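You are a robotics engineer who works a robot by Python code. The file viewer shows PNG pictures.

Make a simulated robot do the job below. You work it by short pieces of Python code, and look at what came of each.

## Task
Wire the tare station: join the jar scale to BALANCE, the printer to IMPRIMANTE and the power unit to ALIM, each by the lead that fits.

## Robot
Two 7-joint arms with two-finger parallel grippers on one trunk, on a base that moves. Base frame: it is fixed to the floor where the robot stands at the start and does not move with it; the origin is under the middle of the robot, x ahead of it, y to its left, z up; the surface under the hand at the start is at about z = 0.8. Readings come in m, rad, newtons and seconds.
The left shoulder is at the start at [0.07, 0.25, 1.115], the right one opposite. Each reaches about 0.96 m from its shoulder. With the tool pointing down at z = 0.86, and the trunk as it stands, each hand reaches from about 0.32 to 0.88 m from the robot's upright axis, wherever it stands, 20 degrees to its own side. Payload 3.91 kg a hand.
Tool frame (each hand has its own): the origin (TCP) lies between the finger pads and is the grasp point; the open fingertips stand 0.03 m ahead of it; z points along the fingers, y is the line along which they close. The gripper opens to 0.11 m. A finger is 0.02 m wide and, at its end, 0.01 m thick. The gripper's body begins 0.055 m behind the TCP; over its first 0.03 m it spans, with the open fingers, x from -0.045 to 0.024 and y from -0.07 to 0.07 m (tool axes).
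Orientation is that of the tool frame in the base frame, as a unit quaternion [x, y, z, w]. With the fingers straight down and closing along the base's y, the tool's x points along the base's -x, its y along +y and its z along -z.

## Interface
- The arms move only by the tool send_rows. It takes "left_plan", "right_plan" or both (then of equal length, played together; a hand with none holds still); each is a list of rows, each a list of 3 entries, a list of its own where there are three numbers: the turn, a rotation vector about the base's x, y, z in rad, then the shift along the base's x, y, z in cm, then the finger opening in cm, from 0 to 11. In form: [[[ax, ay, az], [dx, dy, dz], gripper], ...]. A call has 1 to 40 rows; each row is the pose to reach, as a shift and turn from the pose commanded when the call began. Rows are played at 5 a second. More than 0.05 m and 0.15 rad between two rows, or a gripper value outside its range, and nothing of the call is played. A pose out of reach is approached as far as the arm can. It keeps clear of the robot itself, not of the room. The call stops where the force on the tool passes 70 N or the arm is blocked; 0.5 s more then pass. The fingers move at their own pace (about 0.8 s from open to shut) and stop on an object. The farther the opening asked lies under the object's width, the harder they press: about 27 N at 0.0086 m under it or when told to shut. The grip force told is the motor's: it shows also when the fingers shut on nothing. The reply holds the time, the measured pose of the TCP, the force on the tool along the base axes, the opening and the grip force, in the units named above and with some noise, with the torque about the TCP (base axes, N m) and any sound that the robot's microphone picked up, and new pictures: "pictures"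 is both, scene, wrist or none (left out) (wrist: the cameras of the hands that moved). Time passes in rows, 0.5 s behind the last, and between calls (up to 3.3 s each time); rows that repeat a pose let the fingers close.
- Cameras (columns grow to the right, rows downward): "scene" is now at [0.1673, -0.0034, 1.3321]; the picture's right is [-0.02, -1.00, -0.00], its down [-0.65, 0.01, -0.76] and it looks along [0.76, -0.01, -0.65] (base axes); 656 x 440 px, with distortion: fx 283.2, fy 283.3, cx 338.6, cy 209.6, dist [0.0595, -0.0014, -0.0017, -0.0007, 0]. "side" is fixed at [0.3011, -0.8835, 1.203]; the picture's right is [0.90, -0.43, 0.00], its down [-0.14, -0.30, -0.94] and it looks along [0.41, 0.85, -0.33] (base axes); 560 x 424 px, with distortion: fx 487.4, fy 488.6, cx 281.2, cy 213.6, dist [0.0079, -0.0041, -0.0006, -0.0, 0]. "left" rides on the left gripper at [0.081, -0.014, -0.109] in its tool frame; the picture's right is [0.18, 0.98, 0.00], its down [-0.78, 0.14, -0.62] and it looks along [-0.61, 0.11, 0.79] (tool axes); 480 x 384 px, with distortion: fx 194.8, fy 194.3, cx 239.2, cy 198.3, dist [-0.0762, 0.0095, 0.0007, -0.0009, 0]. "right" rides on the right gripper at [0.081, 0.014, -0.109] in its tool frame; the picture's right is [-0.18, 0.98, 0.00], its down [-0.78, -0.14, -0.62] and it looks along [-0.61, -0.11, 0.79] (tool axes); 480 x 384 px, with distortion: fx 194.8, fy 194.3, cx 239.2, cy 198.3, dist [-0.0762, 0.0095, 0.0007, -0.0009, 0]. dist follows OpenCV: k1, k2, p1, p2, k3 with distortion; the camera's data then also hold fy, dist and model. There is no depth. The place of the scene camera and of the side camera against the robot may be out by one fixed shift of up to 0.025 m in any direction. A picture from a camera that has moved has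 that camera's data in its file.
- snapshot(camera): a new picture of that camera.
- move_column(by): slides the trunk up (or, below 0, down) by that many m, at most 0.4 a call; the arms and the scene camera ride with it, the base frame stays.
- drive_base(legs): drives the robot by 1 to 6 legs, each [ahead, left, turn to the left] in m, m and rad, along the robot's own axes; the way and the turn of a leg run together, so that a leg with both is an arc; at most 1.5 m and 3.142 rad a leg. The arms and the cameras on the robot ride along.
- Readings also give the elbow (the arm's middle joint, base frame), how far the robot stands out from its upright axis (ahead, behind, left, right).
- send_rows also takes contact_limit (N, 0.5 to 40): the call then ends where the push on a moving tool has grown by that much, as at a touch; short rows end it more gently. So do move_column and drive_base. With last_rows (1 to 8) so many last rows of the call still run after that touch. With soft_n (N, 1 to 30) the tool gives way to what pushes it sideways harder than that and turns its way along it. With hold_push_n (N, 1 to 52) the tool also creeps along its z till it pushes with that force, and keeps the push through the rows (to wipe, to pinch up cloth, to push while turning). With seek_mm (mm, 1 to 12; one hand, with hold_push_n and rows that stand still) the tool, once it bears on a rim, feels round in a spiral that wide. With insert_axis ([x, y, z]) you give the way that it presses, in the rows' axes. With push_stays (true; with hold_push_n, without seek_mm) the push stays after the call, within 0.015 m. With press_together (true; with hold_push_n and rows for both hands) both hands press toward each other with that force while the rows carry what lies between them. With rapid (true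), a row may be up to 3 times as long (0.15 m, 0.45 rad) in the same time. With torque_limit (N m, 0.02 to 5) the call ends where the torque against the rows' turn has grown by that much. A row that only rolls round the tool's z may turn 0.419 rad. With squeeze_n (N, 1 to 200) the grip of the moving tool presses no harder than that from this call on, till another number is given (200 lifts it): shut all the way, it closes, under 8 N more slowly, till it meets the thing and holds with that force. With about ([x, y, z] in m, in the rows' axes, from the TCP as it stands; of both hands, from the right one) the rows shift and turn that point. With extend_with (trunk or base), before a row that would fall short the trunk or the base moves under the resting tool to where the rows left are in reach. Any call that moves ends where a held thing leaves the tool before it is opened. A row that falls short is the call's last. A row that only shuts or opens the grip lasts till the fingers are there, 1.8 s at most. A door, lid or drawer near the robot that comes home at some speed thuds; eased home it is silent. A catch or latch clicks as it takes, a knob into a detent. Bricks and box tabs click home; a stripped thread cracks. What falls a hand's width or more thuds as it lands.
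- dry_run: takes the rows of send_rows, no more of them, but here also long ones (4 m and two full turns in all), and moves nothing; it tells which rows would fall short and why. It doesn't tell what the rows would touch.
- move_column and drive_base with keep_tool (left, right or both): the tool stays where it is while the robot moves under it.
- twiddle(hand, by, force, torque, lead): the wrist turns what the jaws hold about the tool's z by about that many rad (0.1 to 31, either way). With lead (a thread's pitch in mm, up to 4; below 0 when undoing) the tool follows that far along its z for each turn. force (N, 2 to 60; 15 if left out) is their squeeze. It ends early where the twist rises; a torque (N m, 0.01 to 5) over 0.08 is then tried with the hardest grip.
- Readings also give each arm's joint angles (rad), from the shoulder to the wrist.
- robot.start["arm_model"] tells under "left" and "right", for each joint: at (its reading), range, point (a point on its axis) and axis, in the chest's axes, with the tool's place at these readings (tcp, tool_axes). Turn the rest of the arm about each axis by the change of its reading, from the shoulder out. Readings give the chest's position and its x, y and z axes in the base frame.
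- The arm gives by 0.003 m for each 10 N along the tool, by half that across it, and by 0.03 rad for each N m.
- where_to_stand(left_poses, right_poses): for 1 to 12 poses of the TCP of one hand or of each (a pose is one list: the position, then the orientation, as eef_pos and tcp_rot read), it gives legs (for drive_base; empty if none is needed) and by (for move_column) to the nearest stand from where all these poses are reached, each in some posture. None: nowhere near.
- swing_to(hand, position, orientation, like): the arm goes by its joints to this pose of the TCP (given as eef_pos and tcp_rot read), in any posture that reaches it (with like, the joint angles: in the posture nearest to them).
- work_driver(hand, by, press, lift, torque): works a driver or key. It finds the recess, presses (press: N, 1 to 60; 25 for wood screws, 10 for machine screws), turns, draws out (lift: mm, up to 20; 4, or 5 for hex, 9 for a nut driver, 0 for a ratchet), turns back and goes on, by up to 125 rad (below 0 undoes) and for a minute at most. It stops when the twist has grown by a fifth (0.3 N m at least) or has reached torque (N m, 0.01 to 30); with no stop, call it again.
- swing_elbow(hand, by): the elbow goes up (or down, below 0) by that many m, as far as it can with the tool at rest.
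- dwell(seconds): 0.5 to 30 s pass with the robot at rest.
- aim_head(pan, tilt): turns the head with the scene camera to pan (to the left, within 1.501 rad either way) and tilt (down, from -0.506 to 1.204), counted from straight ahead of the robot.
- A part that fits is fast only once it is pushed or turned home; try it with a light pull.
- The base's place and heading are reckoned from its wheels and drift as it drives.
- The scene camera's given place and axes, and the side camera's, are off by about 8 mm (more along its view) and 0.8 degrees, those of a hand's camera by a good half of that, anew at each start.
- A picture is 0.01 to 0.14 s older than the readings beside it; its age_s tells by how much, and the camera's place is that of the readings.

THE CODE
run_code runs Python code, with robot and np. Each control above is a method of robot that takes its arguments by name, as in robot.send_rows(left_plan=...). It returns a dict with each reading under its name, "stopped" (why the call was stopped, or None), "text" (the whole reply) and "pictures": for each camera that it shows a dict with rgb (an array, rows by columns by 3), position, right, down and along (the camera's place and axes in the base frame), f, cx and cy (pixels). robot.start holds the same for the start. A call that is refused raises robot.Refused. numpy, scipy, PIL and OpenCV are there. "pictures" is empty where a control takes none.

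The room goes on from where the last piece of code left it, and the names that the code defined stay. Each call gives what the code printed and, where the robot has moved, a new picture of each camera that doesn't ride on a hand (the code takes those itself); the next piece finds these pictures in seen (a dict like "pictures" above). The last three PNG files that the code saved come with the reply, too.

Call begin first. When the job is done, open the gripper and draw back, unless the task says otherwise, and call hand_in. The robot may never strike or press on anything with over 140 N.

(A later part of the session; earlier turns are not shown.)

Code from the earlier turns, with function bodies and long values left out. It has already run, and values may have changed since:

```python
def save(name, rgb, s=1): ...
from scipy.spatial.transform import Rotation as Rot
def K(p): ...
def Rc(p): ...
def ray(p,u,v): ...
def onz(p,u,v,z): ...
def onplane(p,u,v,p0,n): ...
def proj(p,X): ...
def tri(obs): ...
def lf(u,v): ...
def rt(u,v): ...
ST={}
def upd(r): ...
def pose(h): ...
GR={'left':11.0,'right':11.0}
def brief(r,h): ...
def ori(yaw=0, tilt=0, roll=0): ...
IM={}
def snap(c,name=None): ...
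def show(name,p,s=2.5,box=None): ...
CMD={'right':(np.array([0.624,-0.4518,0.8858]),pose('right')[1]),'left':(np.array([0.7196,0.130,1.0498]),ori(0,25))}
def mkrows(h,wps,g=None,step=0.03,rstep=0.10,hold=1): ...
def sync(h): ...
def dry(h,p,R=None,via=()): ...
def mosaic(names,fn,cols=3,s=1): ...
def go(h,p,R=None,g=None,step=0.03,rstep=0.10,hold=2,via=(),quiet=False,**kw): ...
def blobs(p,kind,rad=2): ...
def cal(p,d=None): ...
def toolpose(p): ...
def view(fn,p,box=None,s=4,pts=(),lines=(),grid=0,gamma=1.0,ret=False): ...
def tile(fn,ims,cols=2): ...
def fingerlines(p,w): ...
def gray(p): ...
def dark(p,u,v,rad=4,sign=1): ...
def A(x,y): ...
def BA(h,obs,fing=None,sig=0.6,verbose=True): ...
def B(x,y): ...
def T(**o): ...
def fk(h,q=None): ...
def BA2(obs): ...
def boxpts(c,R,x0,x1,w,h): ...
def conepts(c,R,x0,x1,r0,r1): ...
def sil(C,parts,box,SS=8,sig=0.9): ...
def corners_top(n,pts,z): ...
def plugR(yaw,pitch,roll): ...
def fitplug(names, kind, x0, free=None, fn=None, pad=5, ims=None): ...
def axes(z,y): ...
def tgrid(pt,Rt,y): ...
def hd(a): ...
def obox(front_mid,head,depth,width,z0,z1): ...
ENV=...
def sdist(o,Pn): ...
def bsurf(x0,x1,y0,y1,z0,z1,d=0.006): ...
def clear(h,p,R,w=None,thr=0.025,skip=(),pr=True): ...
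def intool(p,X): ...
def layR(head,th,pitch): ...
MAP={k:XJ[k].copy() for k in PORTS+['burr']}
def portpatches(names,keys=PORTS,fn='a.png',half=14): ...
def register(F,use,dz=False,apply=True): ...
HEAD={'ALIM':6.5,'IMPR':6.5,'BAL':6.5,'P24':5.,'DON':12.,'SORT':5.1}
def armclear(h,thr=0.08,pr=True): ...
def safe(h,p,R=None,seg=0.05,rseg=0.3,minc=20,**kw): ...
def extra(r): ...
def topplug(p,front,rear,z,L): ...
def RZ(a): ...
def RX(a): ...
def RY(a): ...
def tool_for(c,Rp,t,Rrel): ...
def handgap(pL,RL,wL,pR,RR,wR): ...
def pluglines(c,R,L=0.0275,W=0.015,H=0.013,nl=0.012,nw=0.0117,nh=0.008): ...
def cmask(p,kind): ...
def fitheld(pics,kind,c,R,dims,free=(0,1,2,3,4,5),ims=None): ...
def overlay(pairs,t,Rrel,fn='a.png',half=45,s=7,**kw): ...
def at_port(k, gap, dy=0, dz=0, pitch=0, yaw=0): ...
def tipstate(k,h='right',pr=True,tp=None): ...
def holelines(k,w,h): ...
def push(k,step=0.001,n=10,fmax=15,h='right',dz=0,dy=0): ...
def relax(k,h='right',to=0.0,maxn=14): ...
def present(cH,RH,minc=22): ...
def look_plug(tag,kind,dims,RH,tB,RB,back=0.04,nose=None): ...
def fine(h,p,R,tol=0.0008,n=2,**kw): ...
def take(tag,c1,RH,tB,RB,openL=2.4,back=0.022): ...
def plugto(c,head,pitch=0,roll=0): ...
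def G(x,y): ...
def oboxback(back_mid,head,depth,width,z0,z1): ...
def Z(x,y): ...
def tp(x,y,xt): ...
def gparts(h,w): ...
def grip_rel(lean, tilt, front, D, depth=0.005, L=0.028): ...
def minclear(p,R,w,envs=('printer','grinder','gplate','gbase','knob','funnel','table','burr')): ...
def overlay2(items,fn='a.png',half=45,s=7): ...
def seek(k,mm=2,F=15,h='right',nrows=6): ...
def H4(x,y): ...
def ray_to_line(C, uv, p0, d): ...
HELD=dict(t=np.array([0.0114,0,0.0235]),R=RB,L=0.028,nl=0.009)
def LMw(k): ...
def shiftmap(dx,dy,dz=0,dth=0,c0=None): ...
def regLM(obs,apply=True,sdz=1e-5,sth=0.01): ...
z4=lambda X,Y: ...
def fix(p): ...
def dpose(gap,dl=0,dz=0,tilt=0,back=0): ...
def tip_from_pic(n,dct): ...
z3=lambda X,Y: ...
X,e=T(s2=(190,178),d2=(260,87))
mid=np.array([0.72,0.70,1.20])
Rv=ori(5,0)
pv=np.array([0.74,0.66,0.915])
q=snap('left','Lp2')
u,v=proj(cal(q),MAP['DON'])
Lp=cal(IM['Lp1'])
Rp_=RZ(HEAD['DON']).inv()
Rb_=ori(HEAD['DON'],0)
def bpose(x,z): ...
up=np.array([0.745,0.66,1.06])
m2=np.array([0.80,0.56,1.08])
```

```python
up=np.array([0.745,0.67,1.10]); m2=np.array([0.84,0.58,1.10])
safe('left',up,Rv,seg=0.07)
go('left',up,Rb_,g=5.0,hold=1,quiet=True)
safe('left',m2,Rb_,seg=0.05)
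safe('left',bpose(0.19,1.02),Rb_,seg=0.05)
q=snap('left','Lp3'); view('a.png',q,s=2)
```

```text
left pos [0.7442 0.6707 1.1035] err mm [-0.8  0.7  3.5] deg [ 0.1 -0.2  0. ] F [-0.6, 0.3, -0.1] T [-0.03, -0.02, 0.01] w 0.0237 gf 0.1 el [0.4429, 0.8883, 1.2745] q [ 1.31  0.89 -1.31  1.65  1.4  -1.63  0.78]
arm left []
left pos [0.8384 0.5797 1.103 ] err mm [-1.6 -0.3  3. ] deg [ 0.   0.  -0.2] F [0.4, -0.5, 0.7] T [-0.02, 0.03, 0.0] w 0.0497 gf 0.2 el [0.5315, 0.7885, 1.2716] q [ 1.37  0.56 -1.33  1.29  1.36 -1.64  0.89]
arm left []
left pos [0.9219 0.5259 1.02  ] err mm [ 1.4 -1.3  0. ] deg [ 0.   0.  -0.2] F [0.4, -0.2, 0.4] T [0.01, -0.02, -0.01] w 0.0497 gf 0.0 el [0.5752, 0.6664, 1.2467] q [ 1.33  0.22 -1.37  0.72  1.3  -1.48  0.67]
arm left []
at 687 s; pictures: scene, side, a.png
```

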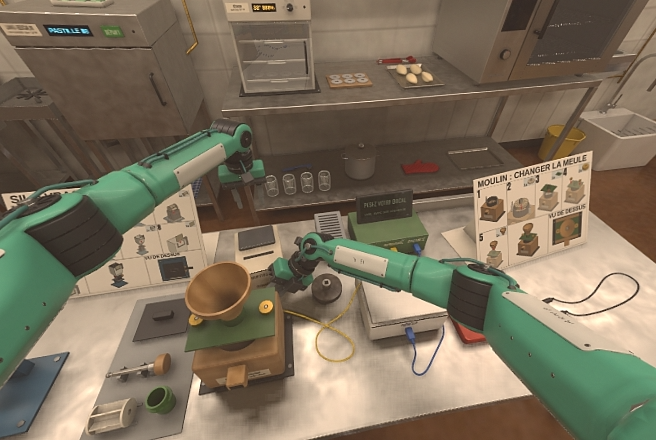

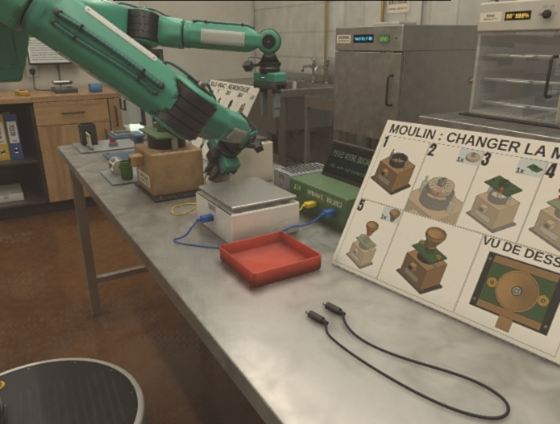

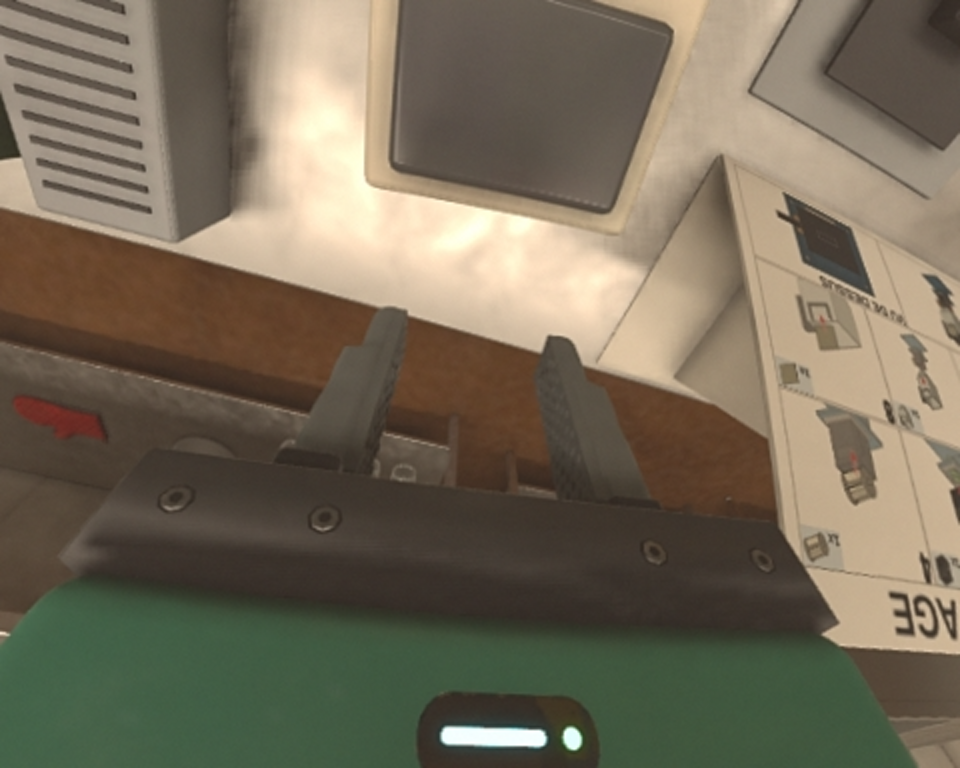

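```python
Lp=cal(IM['Lp3'])
for uv in((184,92),(312,117)): print((Rp_.apply(onz(Lp,*uv,0.926)-MAP['DON'])*1000).round(1))
safe('left',bpose(0.182,0.90),Rb_,seg=0.03,minc=25)
r=go('left',bpose(0.164,0.90),Rb_,step=0.0015,hold=1,contact_limit=2); armclear('left')
print((Rp_.apply(pose('left')[0]-MAP['DON'])*1000).round(1)); tipstate('DON')
r=upd(robot.dwell(seconds=0.6)); print(r['left_wrist_force'],r['left_wrist_torque'],r['right_wrist_force'],r['right_wrist_torque'],r['right_width'])
```

```text
[158.6 -56.6  85.8]
[157.1  63.6  85.8]
left pos [0.9126 0.5255 0.9006] err mm [-0.1  0.1  0.6] deg [ 0.   0.  -0.2] F [0.7, -0.3, 0.6] T [0.0, -0.01, 0.0] w 0.0497 gf 0.1 el [0.5611, 0.6263, 1.1936] q [ 1.18  0.12 -1.36  0.51  1.24 -1.31  0.57]
arm left [(32, 'fore', 'funnel'), (38, 'fore2', 'funnel'), (44, 'upper', 'funnel')]
RESYNC stopped in row 11 (left hand): the force on the tool changed by as much as was asked; the commanded pose now lies on the row's line, as far along as the tool got [ 0.0053  0.001  -0.0002] [0.     0.     0.0009]
left pos [0.9005 0.5223 0.8998] err mm [ 5.3  1.  -0.2] deg [0.  0.  0.1] F [1.2, 1.6, -0.8] T [-0.06, 0.04, 0.05] w 0.0496 gf 0.0 el [0.56, 0.6492, 1.1908] q [ 1.19  0.18 -1.42  0.64  1.28 -1.32  0.65]
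  >> stopped in row 11 (left hand): the force on the tool changed by as much as was asked; the commanded pose now lies on the row's line, as far along as the tool got
arm left [(43, 'fore', 'funnel'), (47, 'fore2', 'funnel'), (58, 'upper', 'funnel'), (76, 'fore2', 'poster2')]
[169.4  -0.2  59.6]
tip rel port mm [2.6 2.2 0.3] rpy [4.  3.1 1.4] F port axes [-3.8 -2.  -0.7]
[3.2, 1.8, 0.5] [-0.06, 0.03, 0.07] [-2.6, -2.3, -0.1] [0.07, -0.02, -0.07] 0.0181
at 694 s; pictures: scene, side
```

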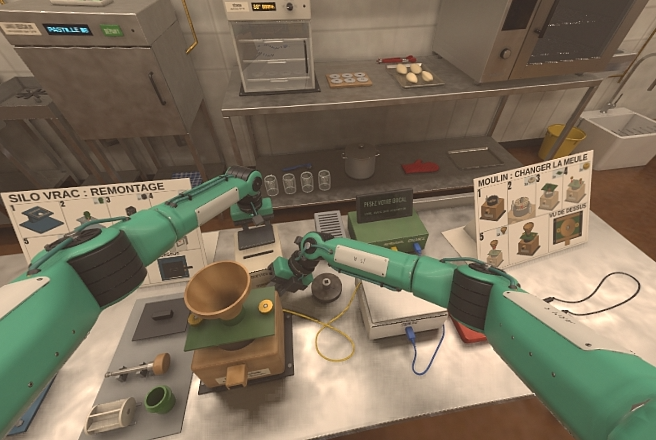

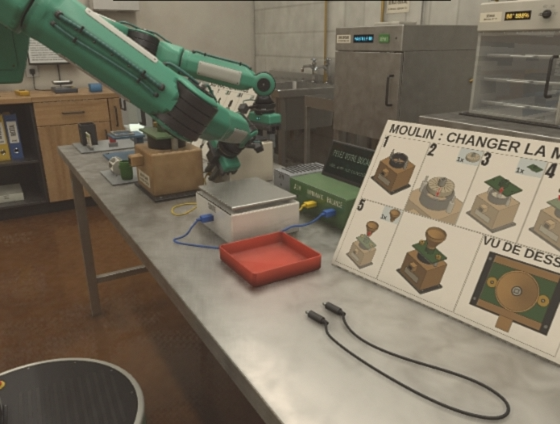

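```python
def tipof(p,R): return p+R.apply(HELD['t'])+(R*HELD['R']).apply([HELD['L']/2+HELD['nl'],0,0])
def wrench(k='DON',h='right',r=None):
    r=ST if r is None else r
    p,R=pose(h); F=np.array(r[h+'_wrist_force']); Tq=np.array(r[h+'_wrist_torque'])-np.cross(tipof(p,R)-p,F); Q=RZ(HEAD[k]).inv()
    e=np.degrees((Q*R*HELD['R']).as_rotvec())
    print('tip',(Q.apply(tipof(p,R)-MAP[k])*1000).round(1),'rpy',e.round(1),'F',Q.apply(F).round(1),'Ttip',Q.apply(Tq).round(3),'w',r[h+'_width'],'L',Q.apply(r['left_wrist_force']).round(1))
    return Q.apply(F),Q.apply(Tq)
def nudge(d=(0,0,0),roll=0,tilt=0,k='DON',h='right',hold=4):
    p,R=CMD[h]; tip=tipof(p,R)
    Q=Rot.from_rotvec(hd(HEAD[k])*np.radians(roll))*Rot.from_rotvec(R.apply([0,1.,0])*np.radians(-tilt))
    r=go(h,tip+Q.apply(p-tip)+RZ(HEAD[k]).apply(np.array(d)/1000),Q*R,step=0.002,rstep=0.02,hold=hold,quiet=True)
    return wrench(k,h)
wrench()
for i in range(3):
    F,Tq=nudge(roll=2,tilt=-1)
    if np.linalg.norm(F)>9 or Tq[0]<-0.04: break
armclear('right'); clear('right',*pose('right'),0.018,thr=0.012)
```

```text
tip [2.6 2.2 0.3] rpy [4.  3.1 1.4] F [-3.1 -1.6 -0.1] Ttip [ 0.095 -0.094 -0.07 ] w 0.0181 L [3.5 1.  0.5]
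tip [2.  4.  0.6] rpy [5.9 2.2 0.8] F [-2.2 -0.8 -1.2] Ttip [ 0.083 -0.007 -0.023] w 0.0181 L [ 1.5 -0.5 -0.9]
tip [ 3.6  2.  -0.3] rpy [7.8 1.4 0.1] F [-1.4  2.2  0.4] Ttip [ 0.009 -0.011 -0.07 ] w 0.0181 L [ 1.  -0.4 -0.6]
tip [1.7 2.1 1. ] rpy [10.5  1.  -0.6] F [-1.2 -2.2 -0.5] Ttip [0.483 0.005 0.002] w 0.0162 L [1.4 0.2 0.7]
arm right [(60, 'fore2', 'scale'), (73, 'fore2', 'printer')]
clear [(7, 'rail', 'printer'), (8, 'hous', 'printer')]
at 698 s; pictures: scene, side
```

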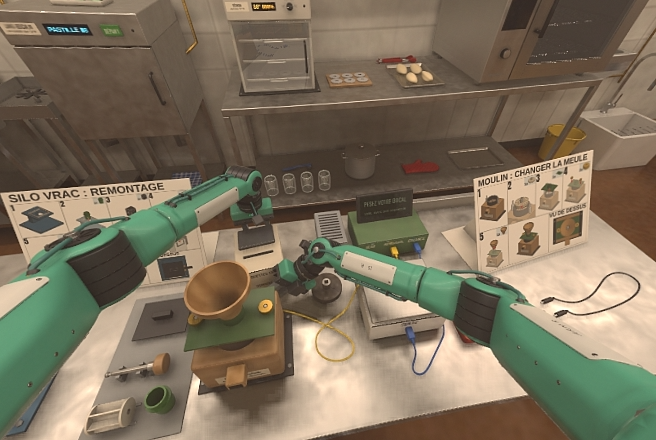

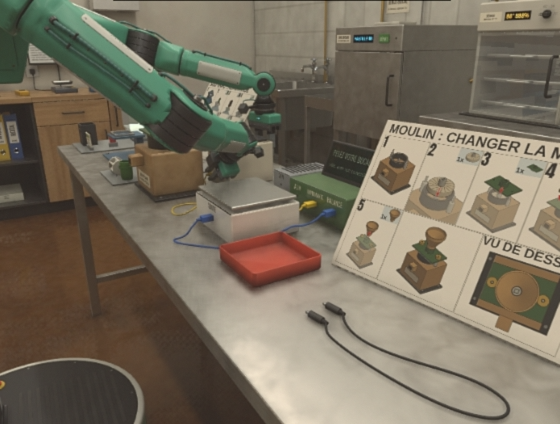

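```python
r=go('right',*CMD['right'],hold=4,quiet=True,squeeze_n=7); wrench(); print(r['right_gripper_force'])
r=upd(robot.dwell(seconds=1.0)); wrench(); print(r['right_gripper_force'])
```

```text
tip [1.8 2.3 0.9] rpy [10.2  1.  -0.7] F [-0.7 -1.5 -0.2] Ttip [0.22  0.02  0.009] w 0.0174 L [ 0.7 -0.1 -0.6]
9.0
tip [1.8 2.3 1. ] rpy [10.2  1.  -0.7] F [-1.1 -2.5  0.6] Ttip [0.172 0.011 0.046] w 0.0174 L [ 1.   0.7 -0.3]
8.7
at 700 s; pictures: scene, side
```

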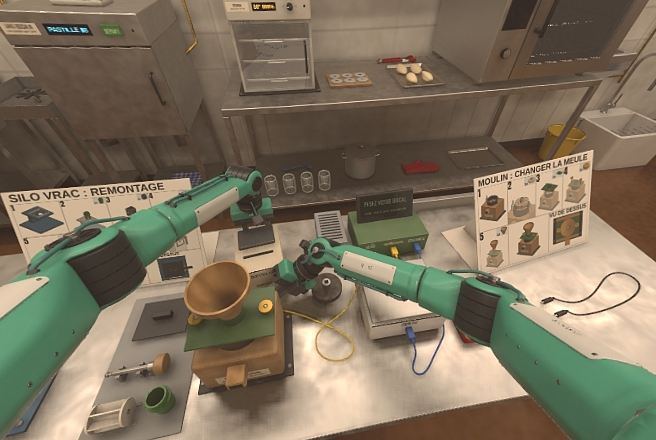

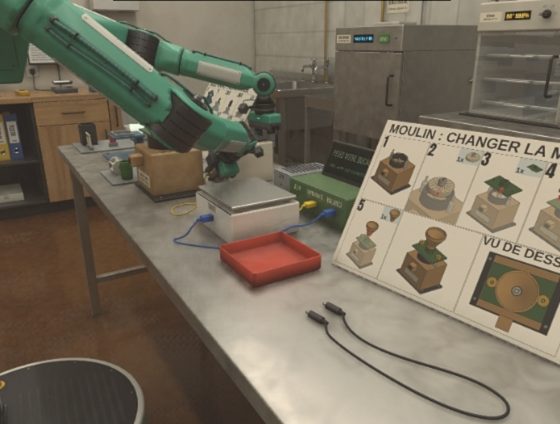

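```python
def left_to_view():
    sync('left')
    go('left',bpose(0.185,0.90),Rb_,step=0.01,hold=0,quiet=True)
    safe('left',bpose(0.19,1.03),Rb_,seg=0.07)
    safe('left',[0.84,0.58,1.09],Rb_,seg=0.1)
    safe('left',[0.745,0.665,1.08],ori(5,0),seg=0.1)
    safe('left',[0.74,0.66,0.93],ori(5,0),seg=0.08)
left_to_view()
Rv2=ori(-25,0); pv2=np.array([0.745,0.625,0.915]); clear('left',pv2,Rv2,0.05,thr=0.05)
q=snap('left','Lp4'); u,v=proj(cal(q),MAP['DON']); print(u,v); wrench()
view('a.png',q,(u-60,v-60,u+50,v+30),10,grid=10,gamma=0.7)
```

```text
left pos [0.9207 0.5278 1.0318] err mm [0.2 0.6 1.8] deg [0.1 0.1 0.4] F [0.3, -0.4, 0.7] T [-0.02, -0.04, 0.01] w 0.0497 gf 0.1 el [0.5721, 0.6727, 1.2502] q [ 1.34  0.24 -1.37  0.76  1.31 -1.51  0.7 ]
arm left []
left pos [0.8404 0.5815 1.091 ] err mm [0.4 1.5 1. ] deg [-0.   0.1  0.4] F [0.1, 0.1, -0.7] T [0.01, -0.02, 0.0] w 0.0497 gf 0.0 el [0.5277, 0.7857, 1.2656] q [ 1.36  0.56 -1.34  1.28  1.36 -1.63  0.89]
arm left []
left pos [0.7441 0.6635 1.0807] err mm [-0.9 -1.5  0.7] deg [-0.1 -0.   0.3] F [-0.3, -1.2, -0.4] T [0.02, 0.01, 0.05] w 0.0497 gf 0.1 el [0.4407, 0.8859, 1.2637] q [ 1.28  0.87 -1.32  1.64  1.38 -1.6   0.79]
arm left []
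left pos [0.7397 0.6588 0.9296] err mm [-0.3 -1.2 -0.4] deg [-0.1 -0.   0.3] F [0.2, 0.2, 0.2] T [0.02, 0.01, -0.03] w 0.0497 gf 0.1 el [0.4409, 0.8664, 1.202] q [ 1.08  0.81 -1.4   1.52  1.24 -1.36  0.76]
arm left [(60, 'fore2', 'poster2')]
clear [(28, 'rail', 'poster2'), (29, 'hous', 'poster2'), (36, 'fing', 'printer'), (44, 'wrist', 'poster2'), (45, 'rail', 'printer'), (49, 'fing', 'poster2'), (49, 'flange', 'poster2')]
50.66953965892765 88.81295865230439
tip [3.3 3.3 1.2] rpy [10.2  1.1 -0.8] F [-1.9 -2.6 -0.1] Ttip [ 0.155 -0.029  0.035] w 0.0175 L [0.2 0.1 0.2]
at 712 s; pictures: scene, side, a.png
```

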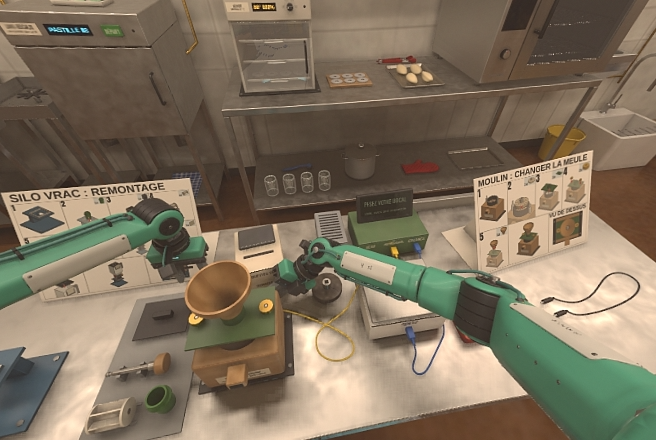

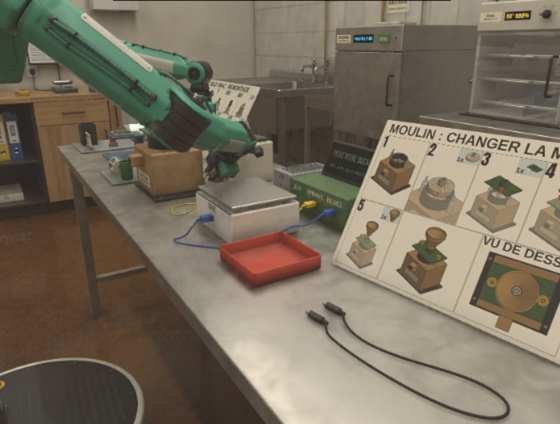

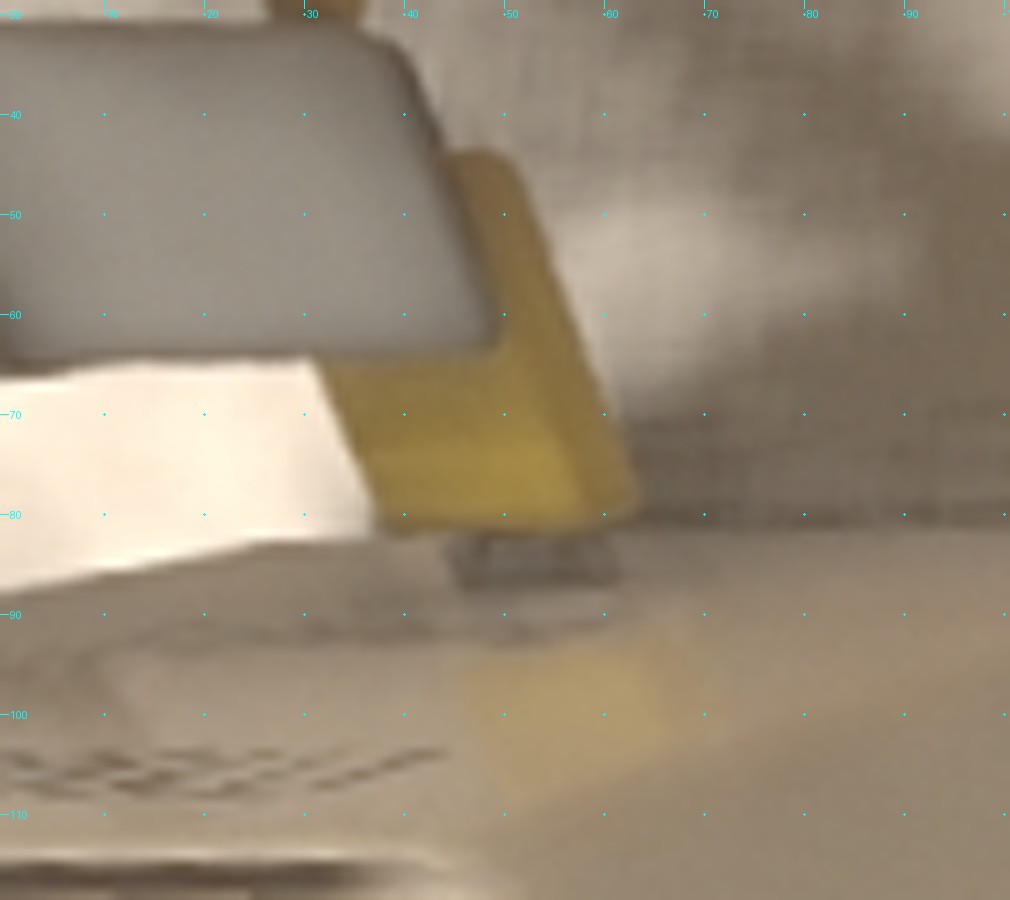

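```python
C=cal(IM['Lp4']); Q=RZ(HEAD['DON'])
for nm,uv,z in(('top front right',(37,82),0.845),('top front left',(58,81.5),0.845),('bottom front left',(63.5,80),0.835),('bottom rear left',(51,44),0.835),('top-left edge',(52,66),0.845),('nose R at face',(45.5,87.3),0.8425),('nose L at face',(62,87),0.839)):
    print(nm,(Q.inv().apply(onz(C,*uv,z)-MAP['DON'])*1000).round(1))
p,R=pose('right'); tip=tipof(p,R)
for lean in (46,42,38,34,30):
    for gap in (-0.004,-0.009):
        t_,R_=grip_rel(lean,0,1,0.0254,0.011); pp,RR=tool_for(MAP['DON']+Q.apply([-gap-0.023,0.001,0]),Q,t_,R_); print(lean,gap,t_,end=' '); clear('right',pp,RR,0.022,thr=0.012)
```

```text
top front right [-6.4 -5.8  4.8]
top front left [-6.6 14.   4.8]
bottom front left [-6.4 11.5 -5.2]
bottom rear left [-33.6  12.5  -5.2]
top-left edge [-18.3  14.2   4.8]
nose R at face [-1.7 -2.3  2.3]
nose L at face [-1.2 10.7 -1.2]
46 -0.004 [0.0114 0.     0.019 ] clear [(6, 'hous', 'printer'), (6, 'rail', 'printer'), (8, 'motor', 'grinder')]
46 -0.009 [0.0114 0.     0.019 ] clear [(1, 'hous', 'printer'), (1, 'rail', 'printer'), (8, 'motor', 'grinder')]
42 -0.004 [0.0114 0.     0.019 ] clear [(3, 'motor', 'grinder'), (6, 'hous', 'printer'), (6, 'rail', 'printer')]
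42 -0.009 [0.0114 0.     0.019 ] clear [(1, 'hous', 'printer'), (1, 'rail', 'printer'), (3, 'motor', 'grinder')]
38 -0.004 [0.0114 0.     0.019 ] clear [(-1, 'motor', 'grinder'), (6, 'hous', 'printer'), (6, 'rail', 'printer'), (11, 'cam', 'printer')]
38 -0.009 [0.0114 0.     0.019 ] clear [(0, 'motor', 'grinder'), (1, 'hous', 'printer'), (1, 'rail', 'printer'), (11, 'cam', 'printer')]
34 -0.004 [0.0114 0.     0.019 ] clear [(-6, 'motor', 'grinder'), (6, 'hous', 'printer'), (6, 'rail', 'printer'), (11, 'cam', 'printer'), (11, 'rail', 'grinder')]
34 -0.009 [0.0114 0.     0.019 ] clear [(-1, 'motor', 'grinder'), (1, 'hous', 'printer'), (1, 'rail', 'printer'), (11, 'cam', 'printer')]
30 -0.004 [0.0114 0.     0.019 ] clear [(-6, 'motor', 'grinder'), (6, 'hous', 'printer'), (6, 'rail', 'printer'), (10, 'rail', 'grinder'), (11, 'cam', 'printer')]
30 -0.009 [0.0114 0.     0.019 ] clear [(-1, 'motor', 'grinder'), (1, 'hous', 'printer'), (1, 'rail', 'printer'), (11, 'cam', 'printer')]
at 712 s; pictures: none, as the robot has not moved
```

```python
HELD['t']=np.array([0.0114,-0.0004,0.027]); sync('right'); p,R=CMD['right']
axis_pt=p+R.apply(HELD['t']); print((Q.inv().apply(axis_pt-MAP['DON'])*1000).round(1))
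tN,RN=grip_rel(43,0,1,0.0254,0.011)
pN,RNt=tool_for(axis_pt,Q,tN,RN); clear('right',pN,RNt,0.024,thr=0.012)
# path: deeper first, roll at the same time
vias=[]
for s in (0.0,0.25,0.5,0.75):
    Rs=Rot.from_rotvec((RNt*R.inv()).as_rotvec()*s)*R; ts=HELD['t']+(tN-HELD['t'])*min(1,s*1.5)
    vias.append((axis_pt-Rs.apply(ts),Rs))
rows=[[[0,0,0],[0,0,0],2.4]]+[[(Rs*R.inv()).as_rotvec().tolist(),((ps-p)*100).tolist(),2.4] for ps,Rs in vias[1:]+[(pN,RNt)]*3]
r=upd(robot.send_rows(right_plan=rows)); extra(r); GR['right']=2.4; CMD['right']=(pN,RNt)
HELD=dict(t=tN,R=RN,L=0.028,nl=0.009); wrench()
q=snap('left','Lp5'); view('a.png',q,(u-60,v-60,u+50,v+30),10,grid=10,gamma=0.7)
```

```text
[-19.7   6.5  -0.2]
clear [(-1, 'motor', 'grinder'), (7, 'hous', 'printer'), (7, 'rail', 'printer'), (8, 'cam', 'printer'), (9, 'flange', 'printer'), (12, 'rail', 'grinder')]
tip [ 3.3  6.2 -0.7] rpy [-0.5 -0.1  0.1] F [0. 0. 0.] Ttip [-0.03   0.048  0.   ] w 0.0235 L [ 1.3  0.6 -0.5]
at 714 s; pictures: scene, side, a.png
```

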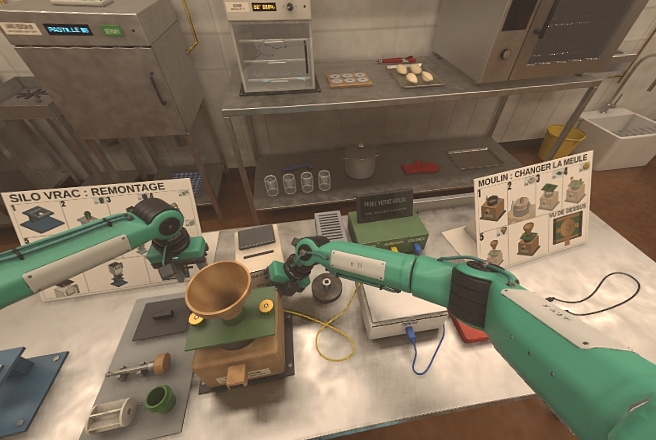

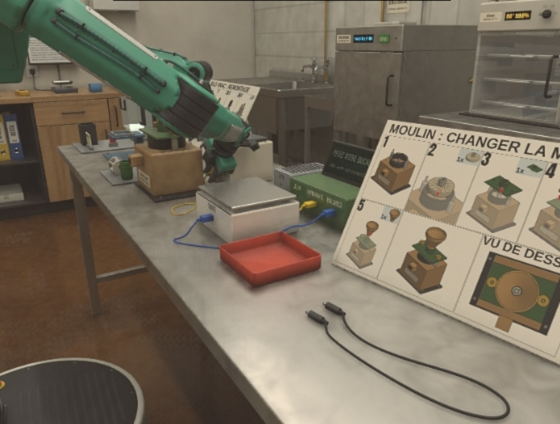

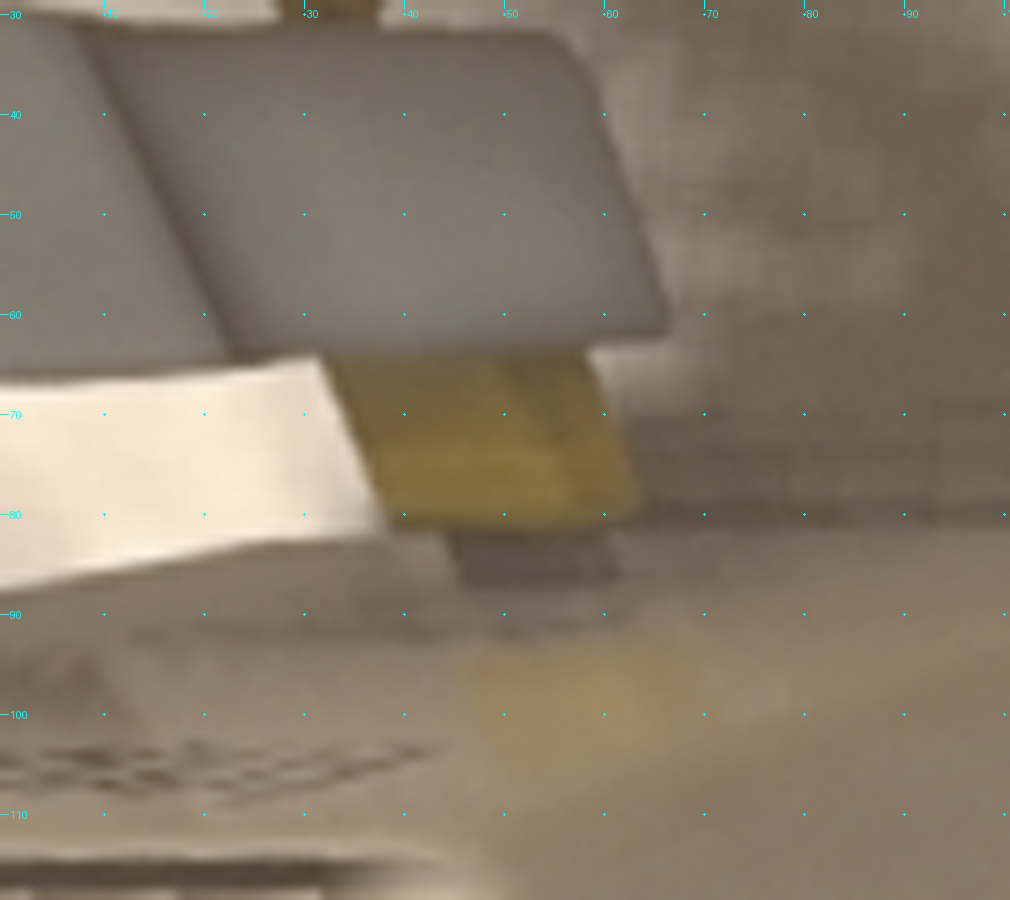

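```python
r=go('right',*CMD['right'],g=0.0,hold=8,quiet=True,squeeze_n=7); wrench(); print(r['right_gripper_force'])
r=upd(robot.dwell(seconds=0.6)); F,Tq=wrench()
q=snap('left','Lp6'); view('a.png',q,(u-60,v-60,u+50,v+30),10,grid=10,gamma=0.7)
```

```text
tip [ 3.1  6.6 -0.8] rpy [-0.4 -0.2  0.1] F [ 0.1 -0.8  0. ] Ttip [ 0.021 -0.001 -0.009] w 0.0199 L [0.2 0.4 0.5]
6.1
tip [ 3.1  6.6 -0.9] rpy [-0.4 -0.2  0.1] F [ 0.1 -0.7 -0.1] Ttip [0.028 0.025 0.018] w 0.0199 L [-0.7  0.5 -0.2]
at 717 s; pictures: scene, side, a.png
```

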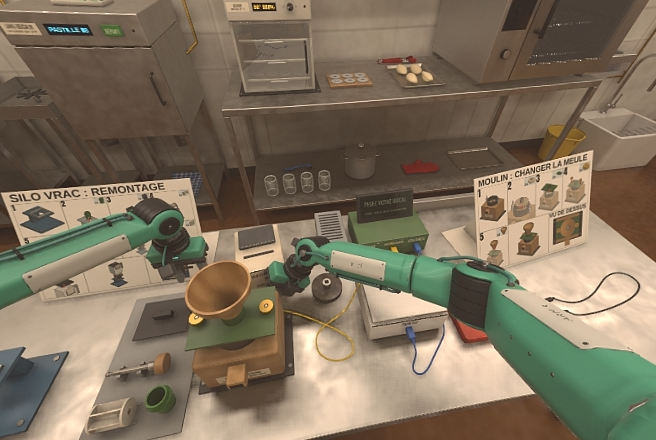

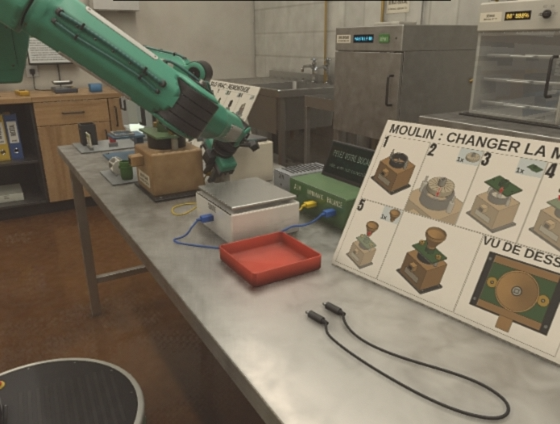

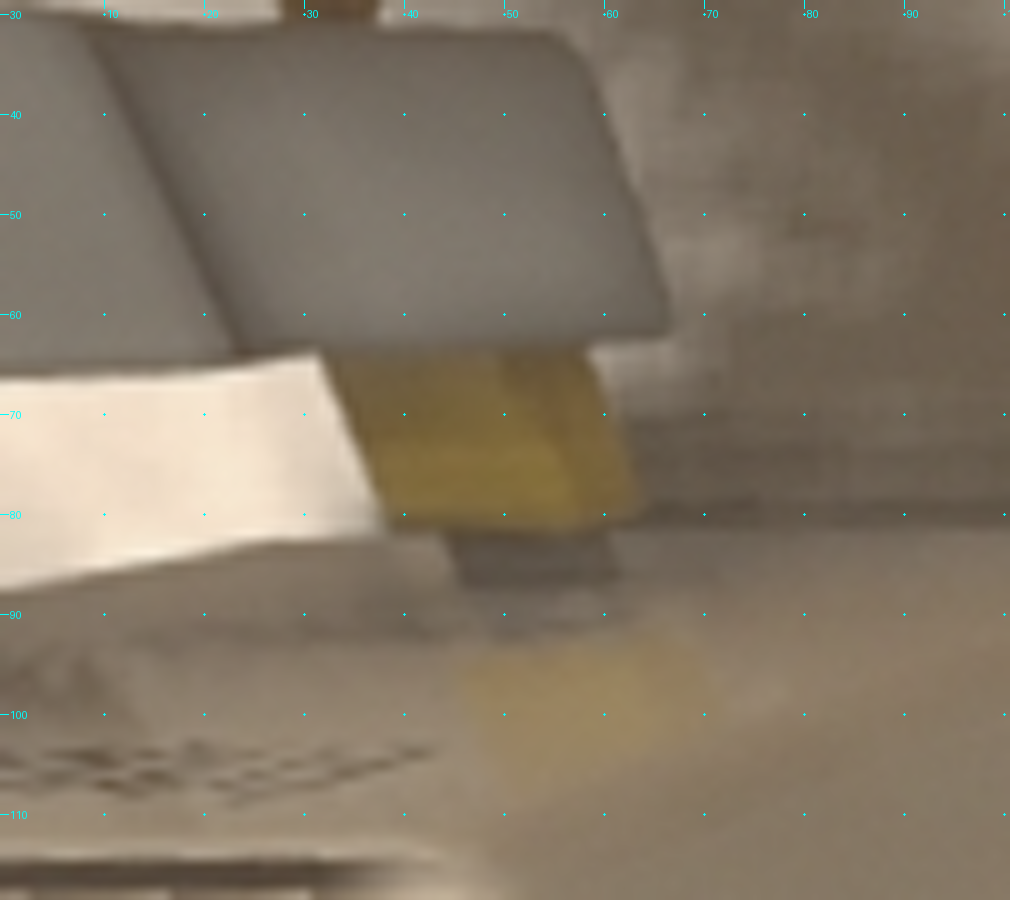

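```python
r=go('right',*CMD['right'],g=0.0,hold=4,quiet=True,squeeze_n=200); wrench(); print(r['right_gripper_force'])
safe('left',[0.745,0.67,1.10],ori(5,0),seg=0.09)
safe('left',[0.84,0.58,1.10],Rb_,seg=0.1)
safe('left',bpose(0.19,1.02),Rb_,seg=0.07)
safe('left',bpose(0.180,0.90),Rb_,seg=0.04,minc=25)
r=go('left',bpose(0.164,0.90),Rb_,step=0.0015,hold=1,contact_limit=2); armclear('left')
print((Rp_.apply(pose('left')[0]-MAP['DON'])*1000).round(1))
r=upd(robot.dwell(seconds=0.6)); wrench()
```

```text
tip [ 2.9  6.5 -1.2] rpy [-0.5  0.   0. ] F [-1.4 -0.1  0.7] Ttip [-0.017  0.007 -0.004] w 0.0192 L [-0.1 -0.1  0.3]
25.6
left pos [0.743  0.6731 1.0999] err mm [-2.   3.1 -0.1] deg [-0.2 -0.   0.3] F [0.5, -0.3, -0.2] T [0.03, 0.0, -0.01] w 0.0497 gf 0.1 el [0.437, 0.8909, 1.2765] q [ 1.31  0.9  -1.32  1.65  1.41 -1.63  0.78]
arm left []
left pos [0.8394 0.5771 1.1002] err mm [-0.6 -2.9  0.2] deg [-0.1 -0.1 -0.1] F [-0.1, -0.6, 0.1] T [0.0, 0.03, -0.05] w 0.0497 gf 0.0 el [0.5301, 0.7878, 1.2717] q [ 1.38  0.56 -1.35  1.29  1.38 -1.64  0.89]
arm left []
left pos [0.9197 0.5277 1.0221] err mm [-0.8  0.5  2.1] deg [-0.1 -0.1 -0.1] F [0.1, -0.1, 0.2] T [0.02, 0.01, 0.0] w 0.0497 gf 0.0 el [0.5736, 0.6717, 1.2455] q [ 1.33  0.24 -1.37  0.75  1.3  -1.5   0.68]
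arm left []
left pos [0.9119 0.5264 0.9003] err mm [1.1 1.5 0.3] deg [-0.1 -0.1 -0.1] F [-0.2, 0.1, -1.0] T [0.02, -0.02, 0.01] w 0.0497 gf 0.1 el [0.5661, 0.6286, 1.1945] q [ 1.19  0.14 -1.38  0.53  1.26 -1.31  0.58]
arm left [(36, 'fore', 'funnel'), (42, 'fore2', 'funnel'), (48, 'upper', 'funnel'), (79, 'fore2', 'poster2')]
RESYNC stopped in row 10 (left hand): the force on the tool changed by as much as was asked; the commanded pose now lies on the row's line, as far along as the tool got [0.0052 0.0009 0.0016] [-0.002  -0.0002  0.0009]
left pos [0.9004 0.5222 0.9016] err mm [5.2 0.9 1.6] deg [-0.1 -0.   0.1] F [2.1, 1.9, -0.8] T [-0.02, 0.04, 0.03] w 0.0497 gf 0.0 el [0.5572, 0.6495, 1.1868] q [ 1.18  0.18 -1.38  0.65  1.24 -1.33  0.65]
  >> stopped in row 10 (left hand): the force on the tool changed by as much as was asked; the commanded pose now lies on the row's line, as far along as the tool got
arm left [(39, 'fore', 'funnel'), (43, 'fore2', 'funnel'), (54, 'upper', 'funnel'), (78, 'fore2', 'poster2')]
[169.3  -0.3  61.4]
tip [ 3.7  6.5 -2.6] rpy [-0.5  0.   0. ] F [-0.1  0.3  1. ] Ttip [0.006 0.089 0.007] w 0.0193 L [ 1.7  0.  -0.4]
at 733 s; pictures: scene, side
```

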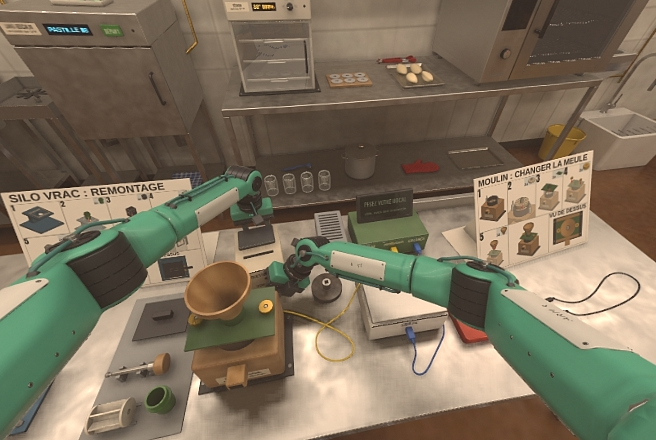

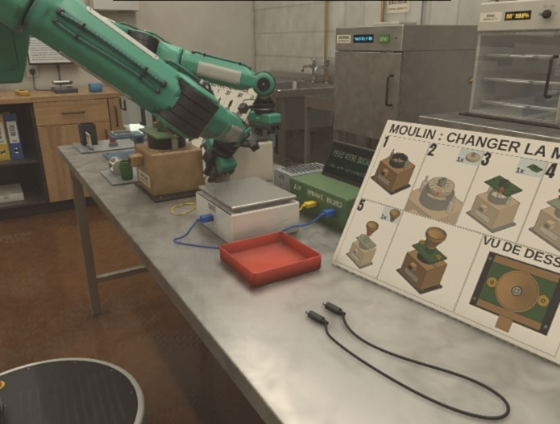

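```python
for i in range(14):
    F,Tq=nudge(d=(1.0,0,0.3 if i<2 else 0),hold=2)
    if abs(F[0])>16 or np.hypot(F[1],F[2])>8 or abs(Tq[0])>0.25 or ST['right_width']<0.0183: break
armclear('right'); armclear('left')
```

```text
tip [ 3.7  6.5 -2.6] rpy [-0.5  0.   0. ] F [-1.3  0.1 -0.1] Ttip [ 0.024 -0.007 -0.02 ] w 0.0193 L [1.6 1.5 0.5]
tip [ 3.7  6.5 -2.6] rpy [-0.5  0.2 -0. ] F [-4.3 -0.6 -0.4] Ttip [ 0.037  0.023 -0.012] w 0.0193 L [1.8 0.8 0.8]
tip [ 3.7  6.5 -2.5] rpy [-0.3  0.2  0.2] F [-8.4  0.  -0.3] Ttip [-0.047  0.006 -0.07 ] w 0.0193 L [ 3.1 -0.1 -0.5]
tip [ 3.3  5.6 -1.7] rpy [-0.3  0.2  0.2] F [-9.4 -1.3  0.6] Ttip [ 0.044  0.034 -0.029] w 0.0193 L [ 4.1  1.3 -0.1]
tip [ 3.4  5.7 -1.7] rpy [-0.3  0.2  0.2] F [-10.8  -2.2  -0.3] Ttip [ 0.013  0.007 -0.045] w 0.0193 L [ 2.8  0.7 -1.3]
tip [ 2.5  6.7 -1.7] rpy [-0.3  0.4  0.3] F [-13.2  -1.5   0.4] Ttip [ 0.028  0.008 -0.03 ] w 0.0192 L [ 4.3  1.6 -1.1]
tip [ 6.7  6.8 -2.2] rpy [-0.3  0.5  0.5] F [-13.1  -0.8   0.4] Ttip [ 0.026 -0.045 -0.064] w 0.0192 L [ 2.6  1.4 -1.1]
  >> heard: snap
tip [ 6.5  5.9 -2.6] rpy [-0.3  0.4  0.3] F [-11.6  -1.4  -0.2] Ttip [ 0.039 -0.012 -0.044] w 0.0192 L [ 4.2  0.5 -1.5]
tip [ 6.8  6.  -2.6] rpy [-0.3  0.4  0.3] F [-11.4  -1.4   0.6] Ttip [ 0.011 -0.018 -0.02 ] w 0.0192 L [ 4.   1.6 -1.4]
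tip [ 7.4  6.3 -3. ] rpy [-0.3  0.4  0.3] F [-12.2  -1.8   0.1] Ttip [ 0.036 -0.029 -0.009] w 0.0192 L [ 3.5  0.6 -0.3]
tip [ 7.6  6.4 -3.1] rpy [-0.4  0.3  0.4] F [-17.5  -2.8   0.1] Ttip [ 0.004 -0.257 -0.143] w 0.0192 L [ 6.2  0.5 -0.9]
arm right [(58, 'fore2', 'printer'), (78, 'fore2', 'gplate')]
arm left [(40, 'fore', 'funnel'), (44, 'fore2', 'funnel'), (54, 'upper', 'funnel'), (77, 'fore2', 'poster2')]
at 740 s; pictures: scene, side
```

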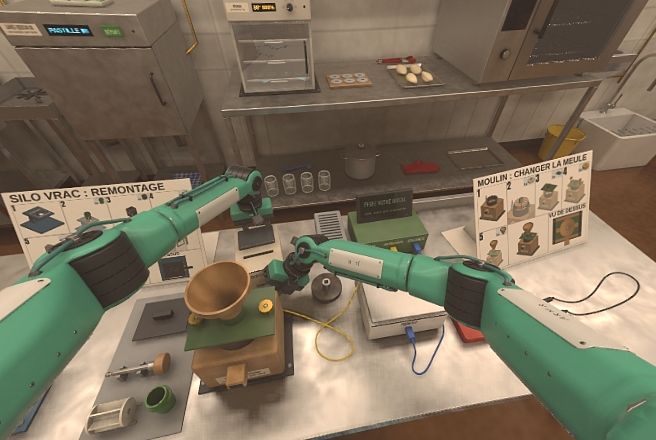

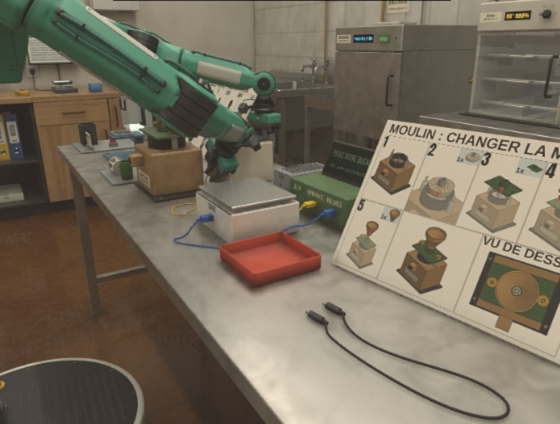

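```python
F,Tq=nudge(tilt=-1.0,hold=3)
if abs(F[0])<14.5: F,Tq=nudge(d=(0.7,0,0),hold=3)
r=upd(robot.dwell(seconds=0.6)); wrench()
for i in range(12):
    F,Tq=nudge(d=(-1.5 if F[0]<-4 else -0.8,0,0),hold=2)
    if F[0]>2.5: break
r=upd(robot.dwell(seconds=0.6)); wrench()
```

```text
tip [ 8.1  6.3 -2.8] rpy [-0.2 -0.3 -0.1] F [-13.9  -2.4   1. ] Ttip [0.015 0.04  0.074] w 0.0192 L [ 5.3  0.5 -1. ]
tip [ 8.1  6.3 -2.9] rpy [-0.3 -0.2 -0. ] F [-17.6  -2.5   2.5] Ttip [0.016 0.034 0.048] w 0.0192 L [ 7.   0.4 -1.6]
tip [ 8.1  6.3 -2.9] rpy [-0.3 -0.2 -0. ] F [-17.5  -3.8   0.8] Ttip [0.066 0.016 0.086] w 0.0192 L [ 7.   0.8 -1.5]
tip [ 8.1  6.3 -3. ] rpy [-0.3 -0.2 -0. ] F [-14.   -1.2   0.5] Ttip [0.046 0.02  0.072] w 0.0192 L [ 6.4  0.5 -0.8]
tip [ 8.   6.3 -3. ] rpy [-0.3 -0.3 -0.1] F [-9.4 -2.2 -1.3] Ttip [0.052 0.02  0.127] w 0.019 L [ 3.7  0.7 -1. ]
tip [ 8.   6.2 -2.9] rpy [-0.2 -0.4 -0.4] F [-2.6 -0.2  0.2] Ttip [0.02  0.1   0.084] w 0.019 L [ 2.2 -0.2  0. ]
tip [ 8.1  6.2 -2.8] rpy [-0.2 -0.6 -0.4] F [-2.6 -0.9 -0.9] Ttip [0.046 0.072 0.12 ] w 0.019 L [ 3.1 -0.1  0. ]
tip [ 8.1  6.2 -2.7] rpy [-0.2 -0.6 -0.6] F [-0.7 -1.9  0.3] Ttip [0.037 0.11  0.126] w 0.019 L [3.  0.5 0.2]
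tip [ 8.   6.1 -2.7] rpy [-0.3 -0.6 -0.7] F [ 1.2 -1.5  0.8] Ttip [0.025 0.195 0.037] w 0.019 L [ 0.5 -0.   1.3]
tip [ 8.   6.1 -2.7] rpy [-0.3 -0.6 -0.8] F [ 5.1 -0.5 -0.6] Ttip [0.005 0.143 0.03 ] w 0.019 L [ 0.1 -0.2 -0.3]
tip [ 8.   6.  -2.5] rpy [-0.3 -0.7 -0.9] F [ 5.7 -0.8  0.1] Ttip [0.035 0.187 0.058] w 0.019 L [ 0.6 -0.5  0.5]
at 748 s; pictures: scene, side
```

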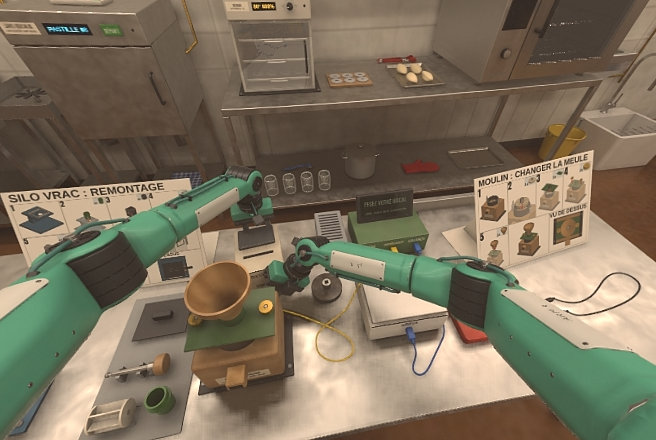

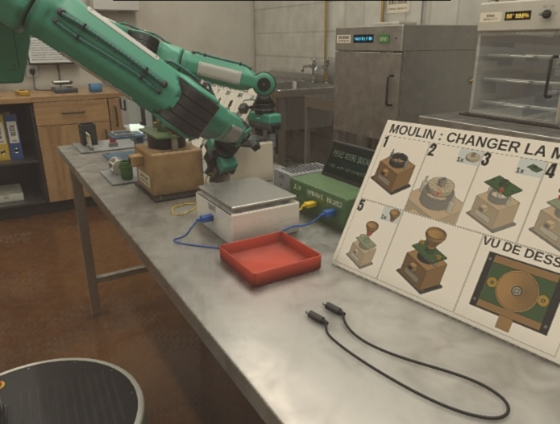

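```python
F,Tq=nudge(d=(1.6,-0.2,0),tilt=0.5,hold=3)
r=go('right',*CMD['right'],g=2.5,hold=2,quiet=True); wrench()
p,R=CMD['right']; zt=R.apply([0,0,1.])
r=go('right',p-0.006*zt-hd(HEAD['DON'])*0.002,R,step=0.003,hold=1,contact_limit=3,quiet=True); wrench()
if not r['stopped']:
    r=go('right',p-0.04*zt-hd(HEAD['DON'])*0.003,R,step=0.005,hold=1,contact_limit=3,quiet=True); wrench()
if not r['stopped']:
    r=go('right',p-0.13*zt-hd(HEAD['DON'])*0.006,R,step=0.012,hold=3); armclear('right')
    snap('right','Dn6'); view('b.png',IM['Dn6'],s=2)
    left_to_view()
    q=snap('left','Lp7'); u,v=proj(cal(q),MAP['DON']); view('a.png',q,(u-60,v-70,u+50,v+30),9,grid=10,gamma=0.7)
```

```text
tip [ 8.   6.1 -2.6] rpy [-0.2 -0.4 -0.2] F [ 0.5  0.9 -0.6] Ttip [0.009 0.045 0.005] w 0.019 L [ 1.6  0.1 -0.2]
tip [ 8.7  5.2 -0.8] rpy [-0.2 -0.4 -0.2] F [ 0.5  0.2 -0.1] Ttip [-0.011  0.005  0.009] w 0.0252 L [ 2.1 -0.7  0.1]
tip [6.9 2.1 2.8] rpy [-0.2 -0.4 -0.2] F [0.2 0.1 0. ] Ttip [-0.032  0.     0.021] w 0.0252 L [ 1.6 -0.8 -0.1]
tip [  4.1 -22.1  28.4] rpy [-0.2 -0.4 -0.2] F [-0.4  0.7  0.6] Ttip [-0.     0.     0.009] w 0.0252 L [ 2.4 -0.  -0.7]
right pos [0.7246 0.3831 0.9473] err mm [-0.6 -0.8 -2.1] deg [-0.2 -0.1  0.1] F [-0.2, -0.5, 0.7] T [0.03, 0.0, -0.01] w 0.0252 gf 0.1 el [0.5404, -0.0499, 1.1413] q [ 1.01  0.41 -1.37  1.42 -1.46  0.96  0.57]
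arm right []
left pos [0.92   0.5289 1.0319] err mm [-0.5  1.7  1.9] deg [ 0.5  0.1 -0.1] F [0.6, 0.8, -0.2] T [0.0, -0.01, 0.02] w 0.0499 gf 0.0 el [0.5736, 0.6724, 1.2523] q [ 1.34  0.24 -1.34  0.76  1.28 -1.52  0.68]
arm left []
left pos [0.8414 0.5813 1.0898] err mm [ 1.4  1.3 -0.2] deg [ 0.5  0.1 -0.1] F [-0.5, -0.5, -0.2] T [-0.01, 0.02, 0.0] w 0.0499 gf 0.1 el [0.5292, 0.7846, 1.2593] q [ 1.34  0.55 -1.3   1.27  1.33 -1.65  0.87]
arm left []
left pos [0.7445 0.6644 1.0806] err mm [-0.5 -0.6  0.6] deg [ 0.3 -0.1  0.3] F [0.7, 0.0, -0.4] T [0.01, -0.05, 0.0] w 0.0499 gf 0.0 el [0.4423, 0.8831, 1.2583] q [ 1.26  0.87 -1.29  1.64  1.37 -1.62  0.78]
arm left []
left pos [0.7388 0.6604 0.9298] err mm [-1.2  0.4 -0.2] deg [0.2 0.1 0.3] F [0.8, -0.1, 0.5] T [0.01, 0.0, 0.01] w 0.0499 gf 0.1 el [0.4348, 0.8659, 1.1997] q [ 1.05  0.81 -1.36  1.52  1.22 -1.39  0.75]
arm left [(59, 'fore2', 'poster2')]
at 769 s; pictures: scene, side, b.png, a.png
```

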